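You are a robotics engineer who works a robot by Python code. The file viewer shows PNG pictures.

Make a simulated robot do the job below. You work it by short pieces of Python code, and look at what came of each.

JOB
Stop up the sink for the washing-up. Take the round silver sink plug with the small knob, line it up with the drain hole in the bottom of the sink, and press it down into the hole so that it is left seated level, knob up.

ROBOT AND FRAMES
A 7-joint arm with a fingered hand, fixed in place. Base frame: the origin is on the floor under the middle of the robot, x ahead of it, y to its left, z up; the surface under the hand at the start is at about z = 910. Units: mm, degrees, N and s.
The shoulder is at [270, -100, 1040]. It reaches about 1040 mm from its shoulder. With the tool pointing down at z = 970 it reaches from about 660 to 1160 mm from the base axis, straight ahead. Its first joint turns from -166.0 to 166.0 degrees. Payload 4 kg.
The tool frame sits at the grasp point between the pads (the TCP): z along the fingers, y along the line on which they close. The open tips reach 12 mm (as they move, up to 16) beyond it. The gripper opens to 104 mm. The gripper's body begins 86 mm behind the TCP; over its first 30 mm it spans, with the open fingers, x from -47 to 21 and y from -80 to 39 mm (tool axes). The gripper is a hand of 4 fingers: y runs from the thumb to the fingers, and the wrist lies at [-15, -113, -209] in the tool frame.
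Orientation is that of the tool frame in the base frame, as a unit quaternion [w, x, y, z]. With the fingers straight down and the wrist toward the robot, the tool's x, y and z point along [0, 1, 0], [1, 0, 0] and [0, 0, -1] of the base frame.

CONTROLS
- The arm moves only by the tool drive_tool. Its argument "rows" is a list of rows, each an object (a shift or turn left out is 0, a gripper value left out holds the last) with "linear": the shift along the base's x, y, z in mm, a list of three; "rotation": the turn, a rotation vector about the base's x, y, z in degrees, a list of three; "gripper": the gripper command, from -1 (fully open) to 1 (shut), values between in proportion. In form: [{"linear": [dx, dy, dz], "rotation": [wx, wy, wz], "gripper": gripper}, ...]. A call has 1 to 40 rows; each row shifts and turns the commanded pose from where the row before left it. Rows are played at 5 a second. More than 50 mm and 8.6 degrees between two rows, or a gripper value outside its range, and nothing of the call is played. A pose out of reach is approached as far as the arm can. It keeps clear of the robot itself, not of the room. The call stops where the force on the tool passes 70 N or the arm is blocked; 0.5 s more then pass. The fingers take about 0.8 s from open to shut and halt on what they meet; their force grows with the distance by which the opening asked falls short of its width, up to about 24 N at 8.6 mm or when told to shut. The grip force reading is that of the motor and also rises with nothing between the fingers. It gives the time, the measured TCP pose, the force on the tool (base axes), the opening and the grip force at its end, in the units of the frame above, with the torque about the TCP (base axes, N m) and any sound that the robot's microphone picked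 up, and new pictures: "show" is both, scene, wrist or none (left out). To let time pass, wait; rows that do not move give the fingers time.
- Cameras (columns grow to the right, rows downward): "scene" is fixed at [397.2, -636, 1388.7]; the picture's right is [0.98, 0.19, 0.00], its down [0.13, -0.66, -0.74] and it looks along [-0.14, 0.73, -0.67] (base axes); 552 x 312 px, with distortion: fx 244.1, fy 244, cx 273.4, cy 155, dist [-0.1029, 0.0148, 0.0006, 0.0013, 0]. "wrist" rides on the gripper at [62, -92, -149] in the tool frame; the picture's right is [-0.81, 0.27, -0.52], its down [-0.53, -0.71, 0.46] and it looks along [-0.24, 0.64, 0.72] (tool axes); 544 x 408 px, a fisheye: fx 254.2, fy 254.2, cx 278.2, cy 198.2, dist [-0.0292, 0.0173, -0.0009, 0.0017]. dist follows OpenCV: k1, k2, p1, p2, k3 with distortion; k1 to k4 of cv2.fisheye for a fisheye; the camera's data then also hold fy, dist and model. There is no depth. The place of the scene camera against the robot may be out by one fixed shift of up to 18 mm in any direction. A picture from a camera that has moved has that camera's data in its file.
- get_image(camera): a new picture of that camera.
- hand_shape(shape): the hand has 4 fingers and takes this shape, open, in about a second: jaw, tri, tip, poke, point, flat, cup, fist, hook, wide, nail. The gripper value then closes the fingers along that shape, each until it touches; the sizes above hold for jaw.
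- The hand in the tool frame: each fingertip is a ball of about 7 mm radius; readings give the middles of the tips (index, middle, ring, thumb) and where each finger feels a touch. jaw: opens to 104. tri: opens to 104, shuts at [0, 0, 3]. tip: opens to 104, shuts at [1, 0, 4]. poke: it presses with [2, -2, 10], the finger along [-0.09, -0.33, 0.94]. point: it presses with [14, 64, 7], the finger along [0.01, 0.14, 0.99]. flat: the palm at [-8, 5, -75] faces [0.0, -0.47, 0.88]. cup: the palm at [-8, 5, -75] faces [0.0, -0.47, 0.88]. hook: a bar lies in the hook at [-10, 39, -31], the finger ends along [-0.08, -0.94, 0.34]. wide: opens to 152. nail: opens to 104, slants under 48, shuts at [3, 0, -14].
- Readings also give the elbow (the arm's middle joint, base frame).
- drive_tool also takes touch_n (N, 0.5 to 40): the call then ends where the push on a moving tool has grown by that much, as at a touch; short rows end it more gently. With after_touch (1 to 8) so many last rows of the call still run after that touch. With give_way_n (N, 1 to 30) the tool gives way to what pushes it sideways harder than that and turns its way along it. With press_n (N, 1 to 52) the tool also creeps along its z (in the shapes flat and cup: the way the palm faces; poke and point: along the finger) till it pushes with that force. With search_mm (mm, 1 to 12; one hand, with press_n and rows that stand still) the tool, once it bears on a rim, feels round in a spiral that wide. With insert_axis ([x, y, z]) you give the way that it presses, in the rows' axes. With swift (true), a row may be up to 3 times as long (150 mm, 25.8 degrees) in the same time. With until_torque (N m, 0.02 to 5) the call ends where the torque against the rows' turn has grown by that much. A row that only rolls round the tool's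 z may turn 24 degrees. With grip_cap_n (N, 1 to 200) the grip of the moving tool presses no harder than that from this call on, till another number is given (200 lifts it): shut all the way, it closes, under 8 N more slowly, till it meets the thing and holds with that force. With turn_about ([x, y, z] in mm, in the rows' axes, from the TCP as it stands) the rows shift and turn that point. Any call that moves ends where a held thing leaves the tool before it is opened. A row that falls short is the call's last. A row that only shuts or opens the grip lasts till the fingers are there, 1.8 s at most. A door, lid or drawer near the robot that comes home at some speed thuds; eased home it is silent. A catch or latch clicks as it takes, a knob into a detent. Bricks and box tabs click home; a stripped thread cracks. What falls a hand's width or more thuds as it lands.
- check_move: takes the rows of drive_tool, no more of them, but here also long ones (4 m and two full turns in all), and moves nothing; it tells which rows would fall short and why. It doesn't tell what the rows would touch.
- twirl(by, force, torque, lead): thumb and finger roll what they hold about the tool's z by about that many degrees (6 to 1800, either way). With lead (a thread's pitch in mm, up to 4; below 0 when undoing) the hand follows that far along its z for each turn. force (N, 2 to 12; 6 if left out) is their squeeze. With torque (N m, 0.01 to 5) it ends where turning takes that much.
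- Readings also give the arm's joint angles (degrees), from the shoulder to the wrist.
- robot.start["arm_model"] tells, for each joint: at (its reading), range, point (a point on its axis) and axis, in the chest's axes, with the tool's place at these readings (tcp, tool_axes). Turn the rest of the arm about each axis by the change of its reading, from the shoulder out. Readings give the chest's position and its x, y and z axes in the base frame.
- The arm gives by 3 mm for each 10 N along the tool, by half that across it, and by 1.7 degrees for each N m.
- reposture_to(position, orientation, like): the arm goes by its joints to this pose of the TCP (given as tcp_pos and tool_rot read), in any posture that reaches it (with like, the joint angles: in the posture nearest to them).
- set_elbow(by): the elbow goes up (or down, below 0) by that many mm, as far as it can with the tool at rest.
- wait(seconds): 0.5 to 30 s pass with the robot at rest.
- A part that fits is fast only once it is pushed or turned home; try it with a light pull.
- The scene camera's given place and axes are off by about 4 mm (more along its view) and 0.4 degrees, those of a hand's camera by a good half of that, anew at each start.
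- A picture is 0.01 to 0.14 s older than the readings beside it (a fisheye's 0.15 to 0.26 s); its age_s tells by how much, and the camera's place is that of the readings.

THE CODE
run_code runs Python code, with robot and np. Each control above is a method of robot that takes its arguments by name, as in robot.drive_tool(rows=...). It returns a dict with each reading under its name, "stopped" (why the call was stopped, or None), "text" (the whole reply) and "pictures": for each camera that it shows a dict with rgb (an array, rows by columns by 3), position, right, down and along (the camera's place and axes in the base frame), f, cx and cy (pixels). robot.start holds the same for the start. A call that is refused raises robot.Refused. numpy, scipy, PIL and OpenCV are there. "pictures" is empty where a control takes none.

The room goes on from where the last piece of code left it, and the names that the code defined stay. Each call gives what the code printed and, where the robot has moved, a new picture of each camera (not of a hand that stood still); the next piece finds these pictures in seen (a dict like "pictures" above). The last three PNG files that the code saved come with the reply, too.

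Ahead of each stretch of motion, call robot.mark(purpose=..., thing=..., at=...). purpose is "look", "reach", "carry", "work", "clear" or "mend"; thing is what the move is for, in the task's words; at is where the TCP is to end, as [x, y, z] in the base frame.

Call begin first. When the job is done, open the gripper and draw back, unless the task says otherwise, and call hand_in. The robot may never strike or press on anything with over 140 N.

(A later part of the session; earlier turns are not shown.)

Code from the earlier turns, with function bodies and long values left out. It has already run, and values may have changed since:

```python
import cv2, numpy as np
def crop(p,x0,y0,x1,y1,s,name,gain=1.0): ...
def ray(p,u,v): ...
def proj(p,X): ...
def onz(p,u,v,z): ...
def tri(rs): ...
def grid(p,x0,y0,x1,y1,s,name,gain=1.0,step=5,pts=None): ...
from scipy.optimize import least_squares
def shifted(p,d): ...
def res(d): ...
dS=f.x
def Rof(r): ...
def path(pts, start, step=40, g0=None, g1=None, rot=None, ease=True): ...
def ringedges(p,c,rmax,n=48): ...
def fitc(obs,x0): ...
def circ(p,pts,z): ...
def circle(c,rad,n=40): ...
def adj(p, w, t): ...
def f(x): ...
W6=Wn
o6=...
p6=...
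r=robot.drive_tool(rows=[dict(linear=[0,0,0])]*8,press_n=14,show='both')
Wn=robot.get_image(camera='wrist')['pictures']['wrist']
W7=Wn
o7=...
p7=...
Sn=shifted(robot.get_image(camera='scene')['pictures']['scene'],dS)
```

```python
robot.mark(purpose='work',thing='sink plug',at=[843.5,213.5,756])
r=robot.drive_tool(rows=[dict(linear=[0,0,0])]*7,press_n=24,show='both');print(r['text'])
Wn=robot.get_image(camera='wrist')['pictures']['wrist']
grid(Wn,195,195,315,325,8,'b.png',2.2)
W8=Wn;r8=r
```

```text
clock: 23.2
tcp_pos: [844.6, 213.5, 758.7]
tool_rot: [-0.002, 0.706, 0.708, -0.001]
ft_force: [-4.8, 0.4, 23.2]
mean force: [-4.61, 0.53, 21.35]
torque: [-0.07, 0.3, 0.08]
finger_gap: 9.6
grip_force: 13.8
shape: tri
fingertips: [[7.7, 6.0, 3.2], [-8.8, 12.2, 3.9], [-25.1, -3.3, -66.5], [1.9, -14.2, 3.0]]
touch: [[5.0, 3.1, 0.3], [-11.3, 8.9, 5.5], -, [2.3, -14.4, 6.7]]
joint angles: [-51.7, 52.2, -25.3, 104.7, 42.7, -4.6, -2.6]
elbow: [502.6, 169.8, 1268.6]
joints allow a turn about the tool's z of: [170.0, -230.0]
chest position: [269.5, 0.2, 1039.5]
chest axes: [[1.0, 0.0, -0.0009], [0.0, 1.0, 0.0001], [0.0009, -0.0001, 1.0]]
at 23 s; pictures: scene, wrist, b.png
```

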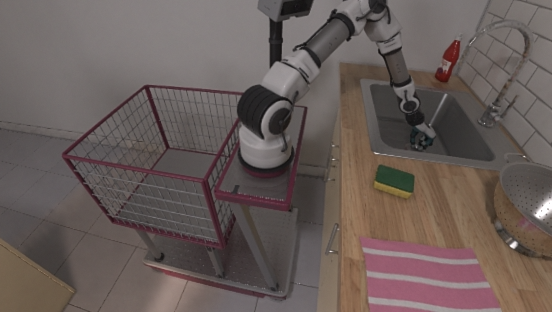

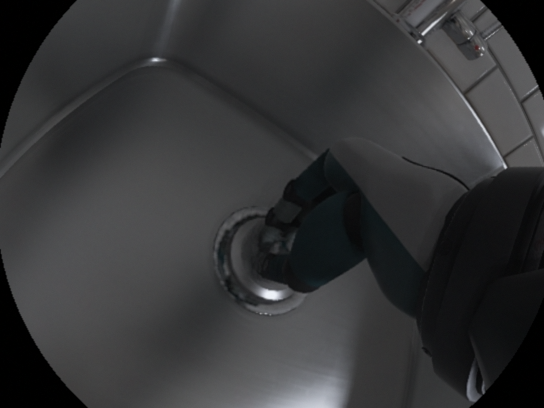

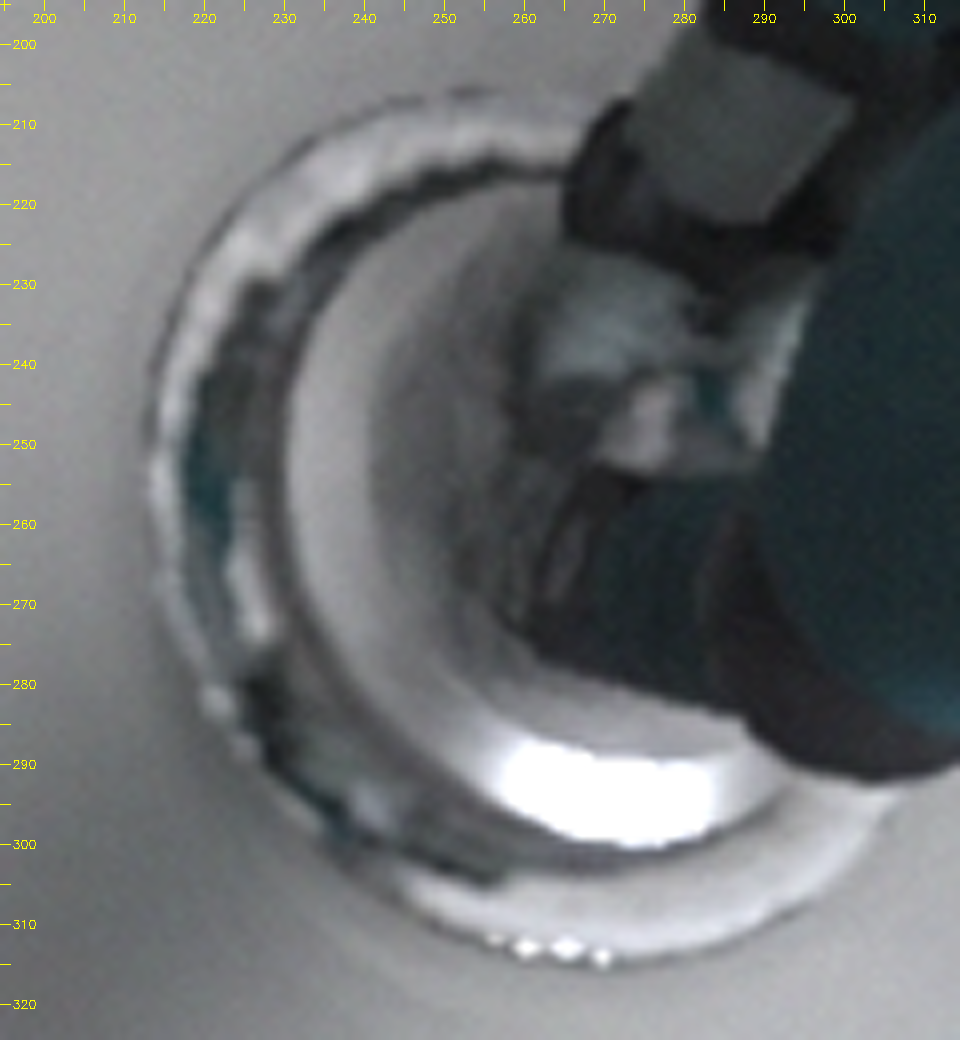

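```python
robot.mark(purpose='clear',thing='sink plug',at=[835,205,830])
r=robot.drive_tool(rows=[dict(linear=[0,0,0])]*4,press_n=1.5);print(r['text'])
if r['ft_force'][2]<6:
    r=robot.drive_tool(rows=[dict(linear=[0,0,0.5],gripper=0.6),dict(linear=[0,0,1.5],gripper=0.3),dict(linear=[0,0,1],gripper=0.1),dict(linear=[0,0,4],gripper=0.0),dict(linear=[0,0,10],gripper=-0.2),dict(linear=[0,0,16],gripper=-0.4),dict(linear=[-3,-2,20],gripper=-0.6),dict(linear=[-6,-5,18],gripper=-0.7)],show='both');print(r['text'])
    Wn=robot.get_image(camera='wrist')['pictures']['wrist']
    Sn=shifted(robot.get_image(camera='scene')['pictures']['scene'],dS)
    grid(Wn,165,195,285,315,8,'b.png',2.0)
    grid(Sn,390,110,450,165,14,'c.png',1.6)
    W9=Wn;r9=r
```

```text
clock: 24.5
tcp_pos: [842.6, 212.0, 758.5]
tool_rot: [0.0, 0.707, 0.707, -0.001]
ft_force: [-0.2, -1.0, 1.7]
mean force: [-0.46, 0.8, 4.79]
torque: [-0.02, 0.04, 0.01]
finger_gap: 9.6
grip_force: 9.8
shape: tri
fingertips: [[7.8, 7.5, 3.0], [-8.6, 13.0, 4.3], [-25.1, -3.3, -66.5], [1.9, -14.2, 3.0]]
touch: [[5.3, 3.9, 1.2], [-9.2, 9.8, 4.8], -, [0.9, -10.6, 2.8]]
joint angles: [-52.3, 52.0, -25.8, 105.2, 42.8, -4.8, -2.5]
elbow: [503.7, 168.9, 1273.3]
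joints allow a turn about the tool's z of: [170.0, -230.0]
chest position: [271.0, -0.3, 1038.9]
chest axes: [[1.0, 0.0, -0.0018], [0.0, 1.0, -0.0003], [0.0018, 0.0003, 1.0]]
clock: 27.2
tcp_pos: [834.7, 207.0, 829.8]
tool_rot: [-0.001, 0.707, 0.707, 0.0]
ft_force: [-0.8, 0.4, 0.2]
torque: [0.0, 0.03, 0.01]
finger_gap: 89.8
grip_force: 0.1
shape: tri
fingertips: [[9.1, 51.5, 3.4], [-8.2, 51.0, 3.9], [-25.2, -7.0, -54.9], [0.0, -52.3, 2.6]]
joint angles: [-58.5, 45.4, -34.4, 108.1, 42.5, 2.0, -2.7]
elbow: [457.6, 166.4, 1316.1]
joints allow a turn about the tool's z of: [0.0, -230.0]
chest position: [270.9, -0.4, 1039.0]
chest axes: [[1.0, 0.0, -0.0017], [0.0, 1.0, -0.0002], [0.0017, 0.0002, 1.0]]
at 27 s; pictures: scene, wrist, b.png, c.png
```

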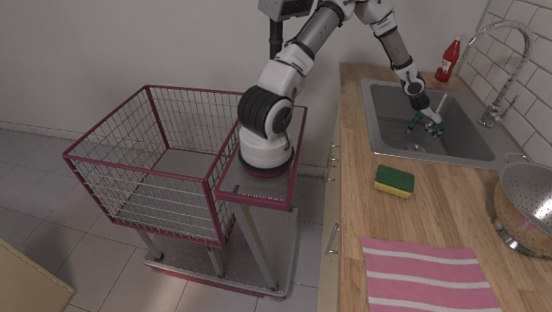

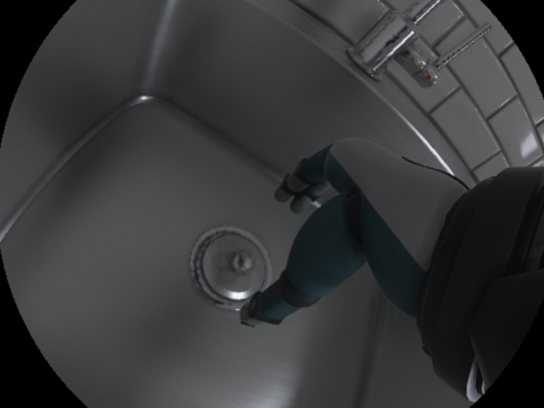

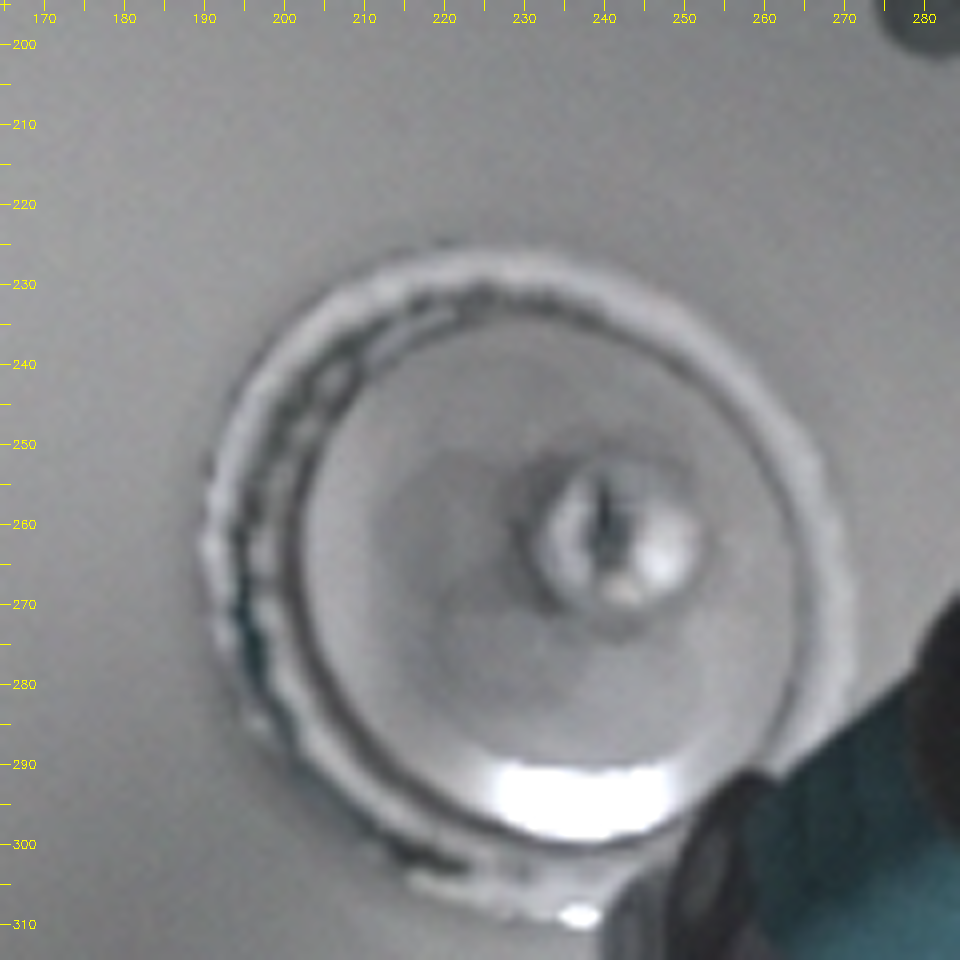

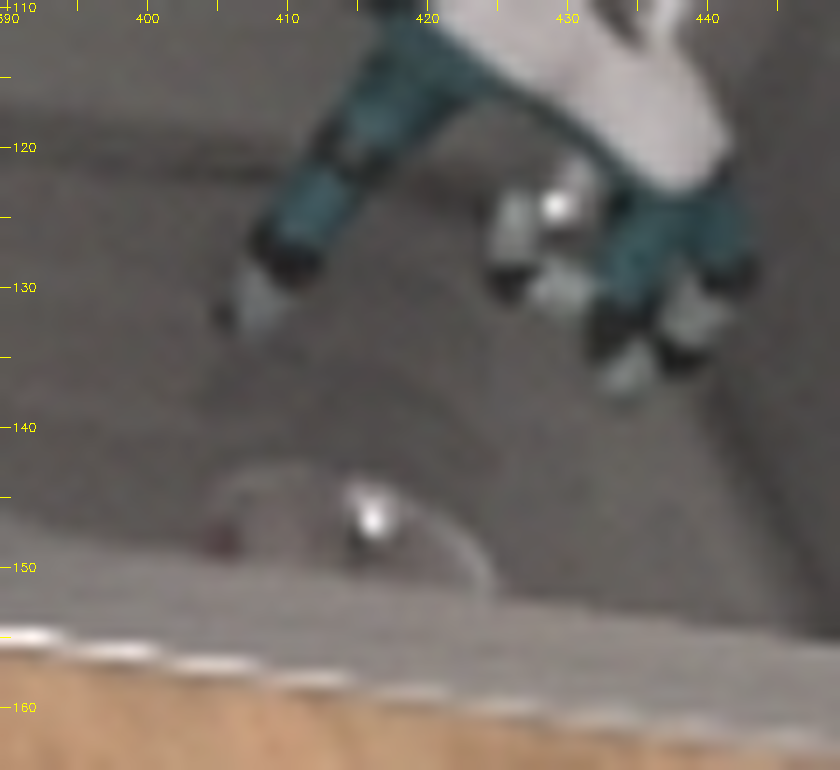

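```python
o9=[(x/8+165-.5,y/8+195-.5) for x,y in [(500,247),(400,260),(300,325),(235,410),(203,510),(203,590),(235,700),(300,790),(410,885),(500,918),(580,930),(600,265),(700,320),(780,405),(835,505),(858,610),(852,700)]]
p9=[(x/8+165-.5,y/8+195-.5) for x,y in [(520,318),(440,335),(370,385),(320,460),(301,560),(320,660),(370,745),(450,808),(580,843),(670,825),(765,745),(795,660),(793,570),(765,470),(700,385),(610,333)]]
for z in (741,743,745,747):
    a=circ(W9,o9,z);b=circ(W9,p9,z);print(z,a[0].round(2).tolist(),round(a[1],2),b[0].round(2).tolist(),round(b[1],2))
kn=(617/8+165-.5,540/8+195-.5)
for z in (761,763,765): print('knob',z,onz(W9,*kn,z))
print(tri([ray(W9,*kn),ray(Sn,416,146.5)]))
# tilt of the rim: free circle in space with the known radius
def ft_(x):
    n=np.array([x[3],x[4],1.]);n/=np.linalg.norm(n);rr=[]
    for q in p9:
        o,d=ray(W9,*q);X=o+d*((x[:3]-o)@n)/(d@n);rr.append(np.linalg.norm(X-x[:3])-33.6)
    return rr
s=least_squares(ft_,[842,210,745,0,0]);print(s.x[:3],np.degrees(s.x[3:]),np.std(s.fun))
def ft2(x):
    n=np.array([x[3],x[4],1.]);n/=np.linalg.norm(n);rr=[]
    for q in o9:
        o,d=ray(W9,*q);X=o+d*((x[:3]-o)@n)/(d@n);rr.append(np.linalg.norm(X-x[:3])-44.1)
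    return rr
s=least_squares(ft2,[842,210,745,0,0]);print(s.x[:3],np.degrees(s.x[3:]),np.std(s.fun))
```

```text
741 [841.88, 207.81, 45.31] 0.36 [842.98, 206.29, 34.96] 0.41
743 [841.06, 208.32, 44.93] 0.35 [842.14, 206.81, 34.66] 0.41
745 [840.23, 208.83, 44.54] 0.35 [841.3, 207.33, 34.36] 0.4
747 [839.4, 209.34, 44.16] 0.35 [840.47, 207.85, 34.07] 0.4
knob 761 [842.1 207.  761. ]
knob 763 [841.2 207.5 763. ]
knob 765 [840.3 208.1 765. ]
(array([842.1, 206.9, 760.8]), [0.1007891494961014, 0.1007891494960513])
[839.1 208.4 749.8] [-2.  -2.3] 0.25122294649947785
[838.7 209.7 749.1] [ 1.4 -0.6] 0.2980585112048203
at 27 s; pictures: none, as the robot has not moved
```

```python
rows=path([[805,170,880],[740,80,995]],r['tcp_pos'],step=34,g0=-0.7,g1=-1)
c=robot.check_move(rows=rows);print(c['text'])
robot.mark(purpose='clear',thing='sink plug',at=[740,80,995])
r=robot.drive_tool(rows=rows,show='both');print(r['text'])
W10=robot.get_image(camera='wrist')['pictures']['wrist']
u=proj(W10,[841,209,744])[0].astype(int);print(u)
x0,y0=u[0]-35,u[1]-35
grid(W10,x0,y0,x0+70,y0+70,14,'b.png',1.8)
```

```text
every row is in reach
fingertips at the last pose, as now bent (base frame): [[791.0, 89.0, 991.0], [790.0, 72.0, 991.0], [732.0, 55.0, 1050.0], [687.0, 80.0, 992.0]]
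clock: 30.2
tcp_pos: [739.1, 80.4, 996.0]
tool_rot: [-0.001, 0.707, 0.707, 0.0]
ft_force: [0.6, 0.5, -0.6]
torque: [0.01, 0.01, 0.01]
finger_gap: 104.0
grip_force: 0.0
shape: tri
fingertips: [[8.8, 58.3, 2.9], [-8.4, 58.7, 3.9], [-25.2, -7.0, -54.9], [-0.1, -59.3, 1.8]]
joint angles: [-84.6, 19.8, -69.0, 128.0, 28.6, 10.6, -3.9]
elbow: [320.9, 54.4, 1430.5]
joints allow a turn about the tool's z of: [0.0, -10.0]
chest position: [270.7, -0.8, 1039.0]
chest axes: [[1.0, 0.0, -0.0015], [0.0, 1.0, 0.0002], [0.0015, -0.0002, 1.0]]
[157 202]
at 30 s; pictures: scene, wrist, b.png
```

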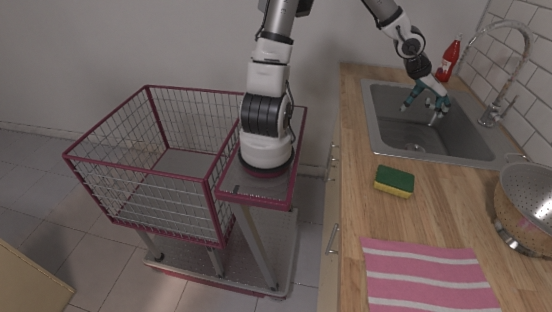

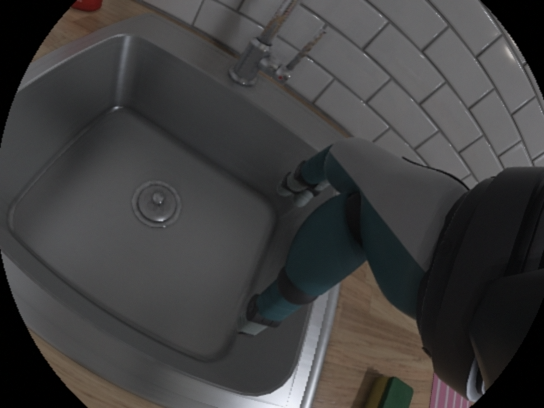

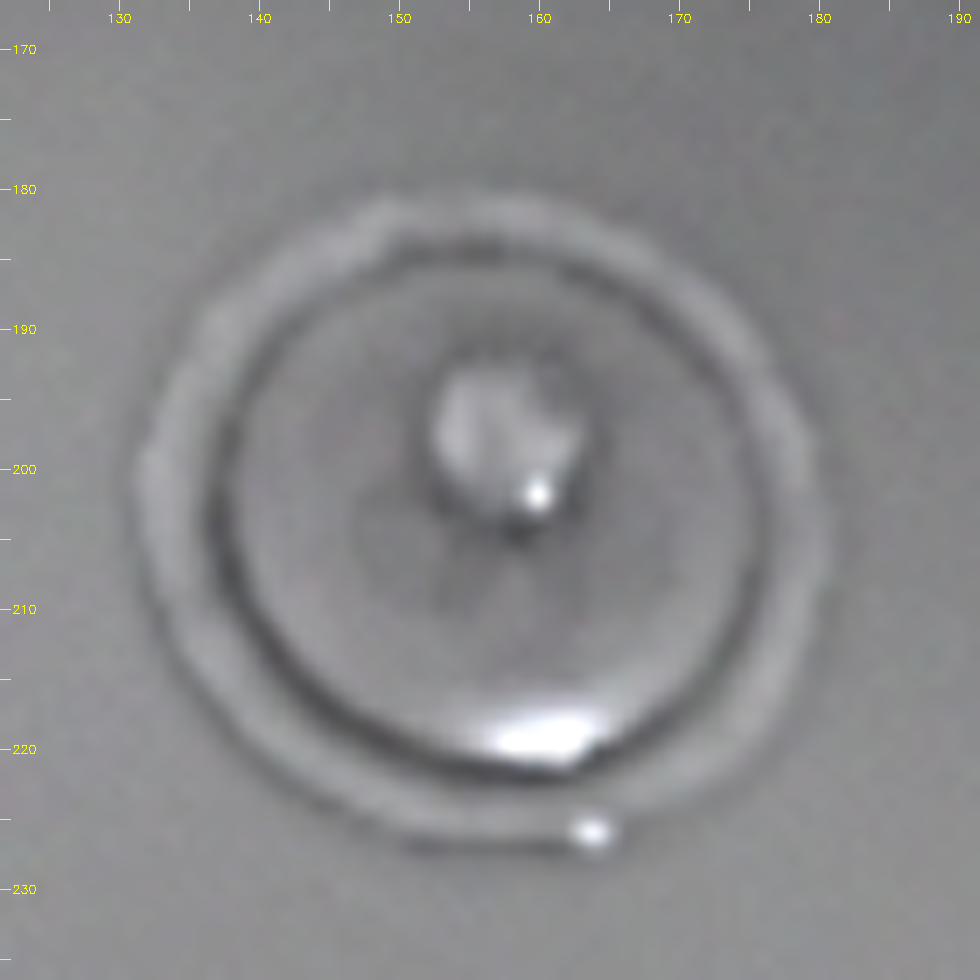

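```python
cv=lambda L:[(x/14+x0-.5,y/14+y0-.5) for x,y in L]
o10=cv([(490,190),(380,197),(280,252),(195,325),(140,440),(134,520),(160,630),(230,735),(320,805),(430,845),(540,846),(680,805),(770,720),(818,620),(832,530),(815,430),(765,335),(660,245),(570,202)])
p10=cv([(480,264),(400,272),(310,315),(260,385),(235,470),(235,540),(265,625),(330,700),(420,752),(540,767),(620,740),(700,680),(745,590),(757,510),(738,425),(680,340),(590,285)])
for z in (741,744,747):
    a=circ(W10,o10,z);b=circ(W10,p10,z);print(z,a[0].round(2).tolist(),round(a[1],2),b[0].round(2).tolist(),round(b[1],2))
for dz in (0,2,4,6):
    print(dz,[(circ(Wv,p,744+dz)[0][:2]-circ(Wv,o,744)[0][:2]).round(1).tolist() for Wv,p,o in((W7,p7,o7),(W9,p9,o9),(W10,p10,o10))])
print(onz(W10,*cv([(510,435)])[0],762))
```

```text
741 [841.79, 211.11, 45.4] 0.47 [842.65, 210.23, 34.46] 0.38
744 [840.34, 210.6, 45.06] 0.46 [841.19, 209.72, 34.2] 0.37
747 [838.89, 210.09, 44.72] 0.46 [839.73, 209.22, 33.95] 0.37
0 [[1.1, -1.8], [1.1, -1.5], [0.9, -0.9]]
2 [[0.0, -1.0], [0.2, -1.0], [-0.1, -1.2]]
4 [[-1.1, -0.2], [-0.6, -0.5], [-1.1, -1.5]]
6 [[-2.2, 0.6], [-1.4, 0.1], [-2.1, -1.9]]
[841.2 210.3 762. ]
at 30 s; pictures: none, as the robot has not moved
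```

Request:
hand_in()

```text
Handed in.
```

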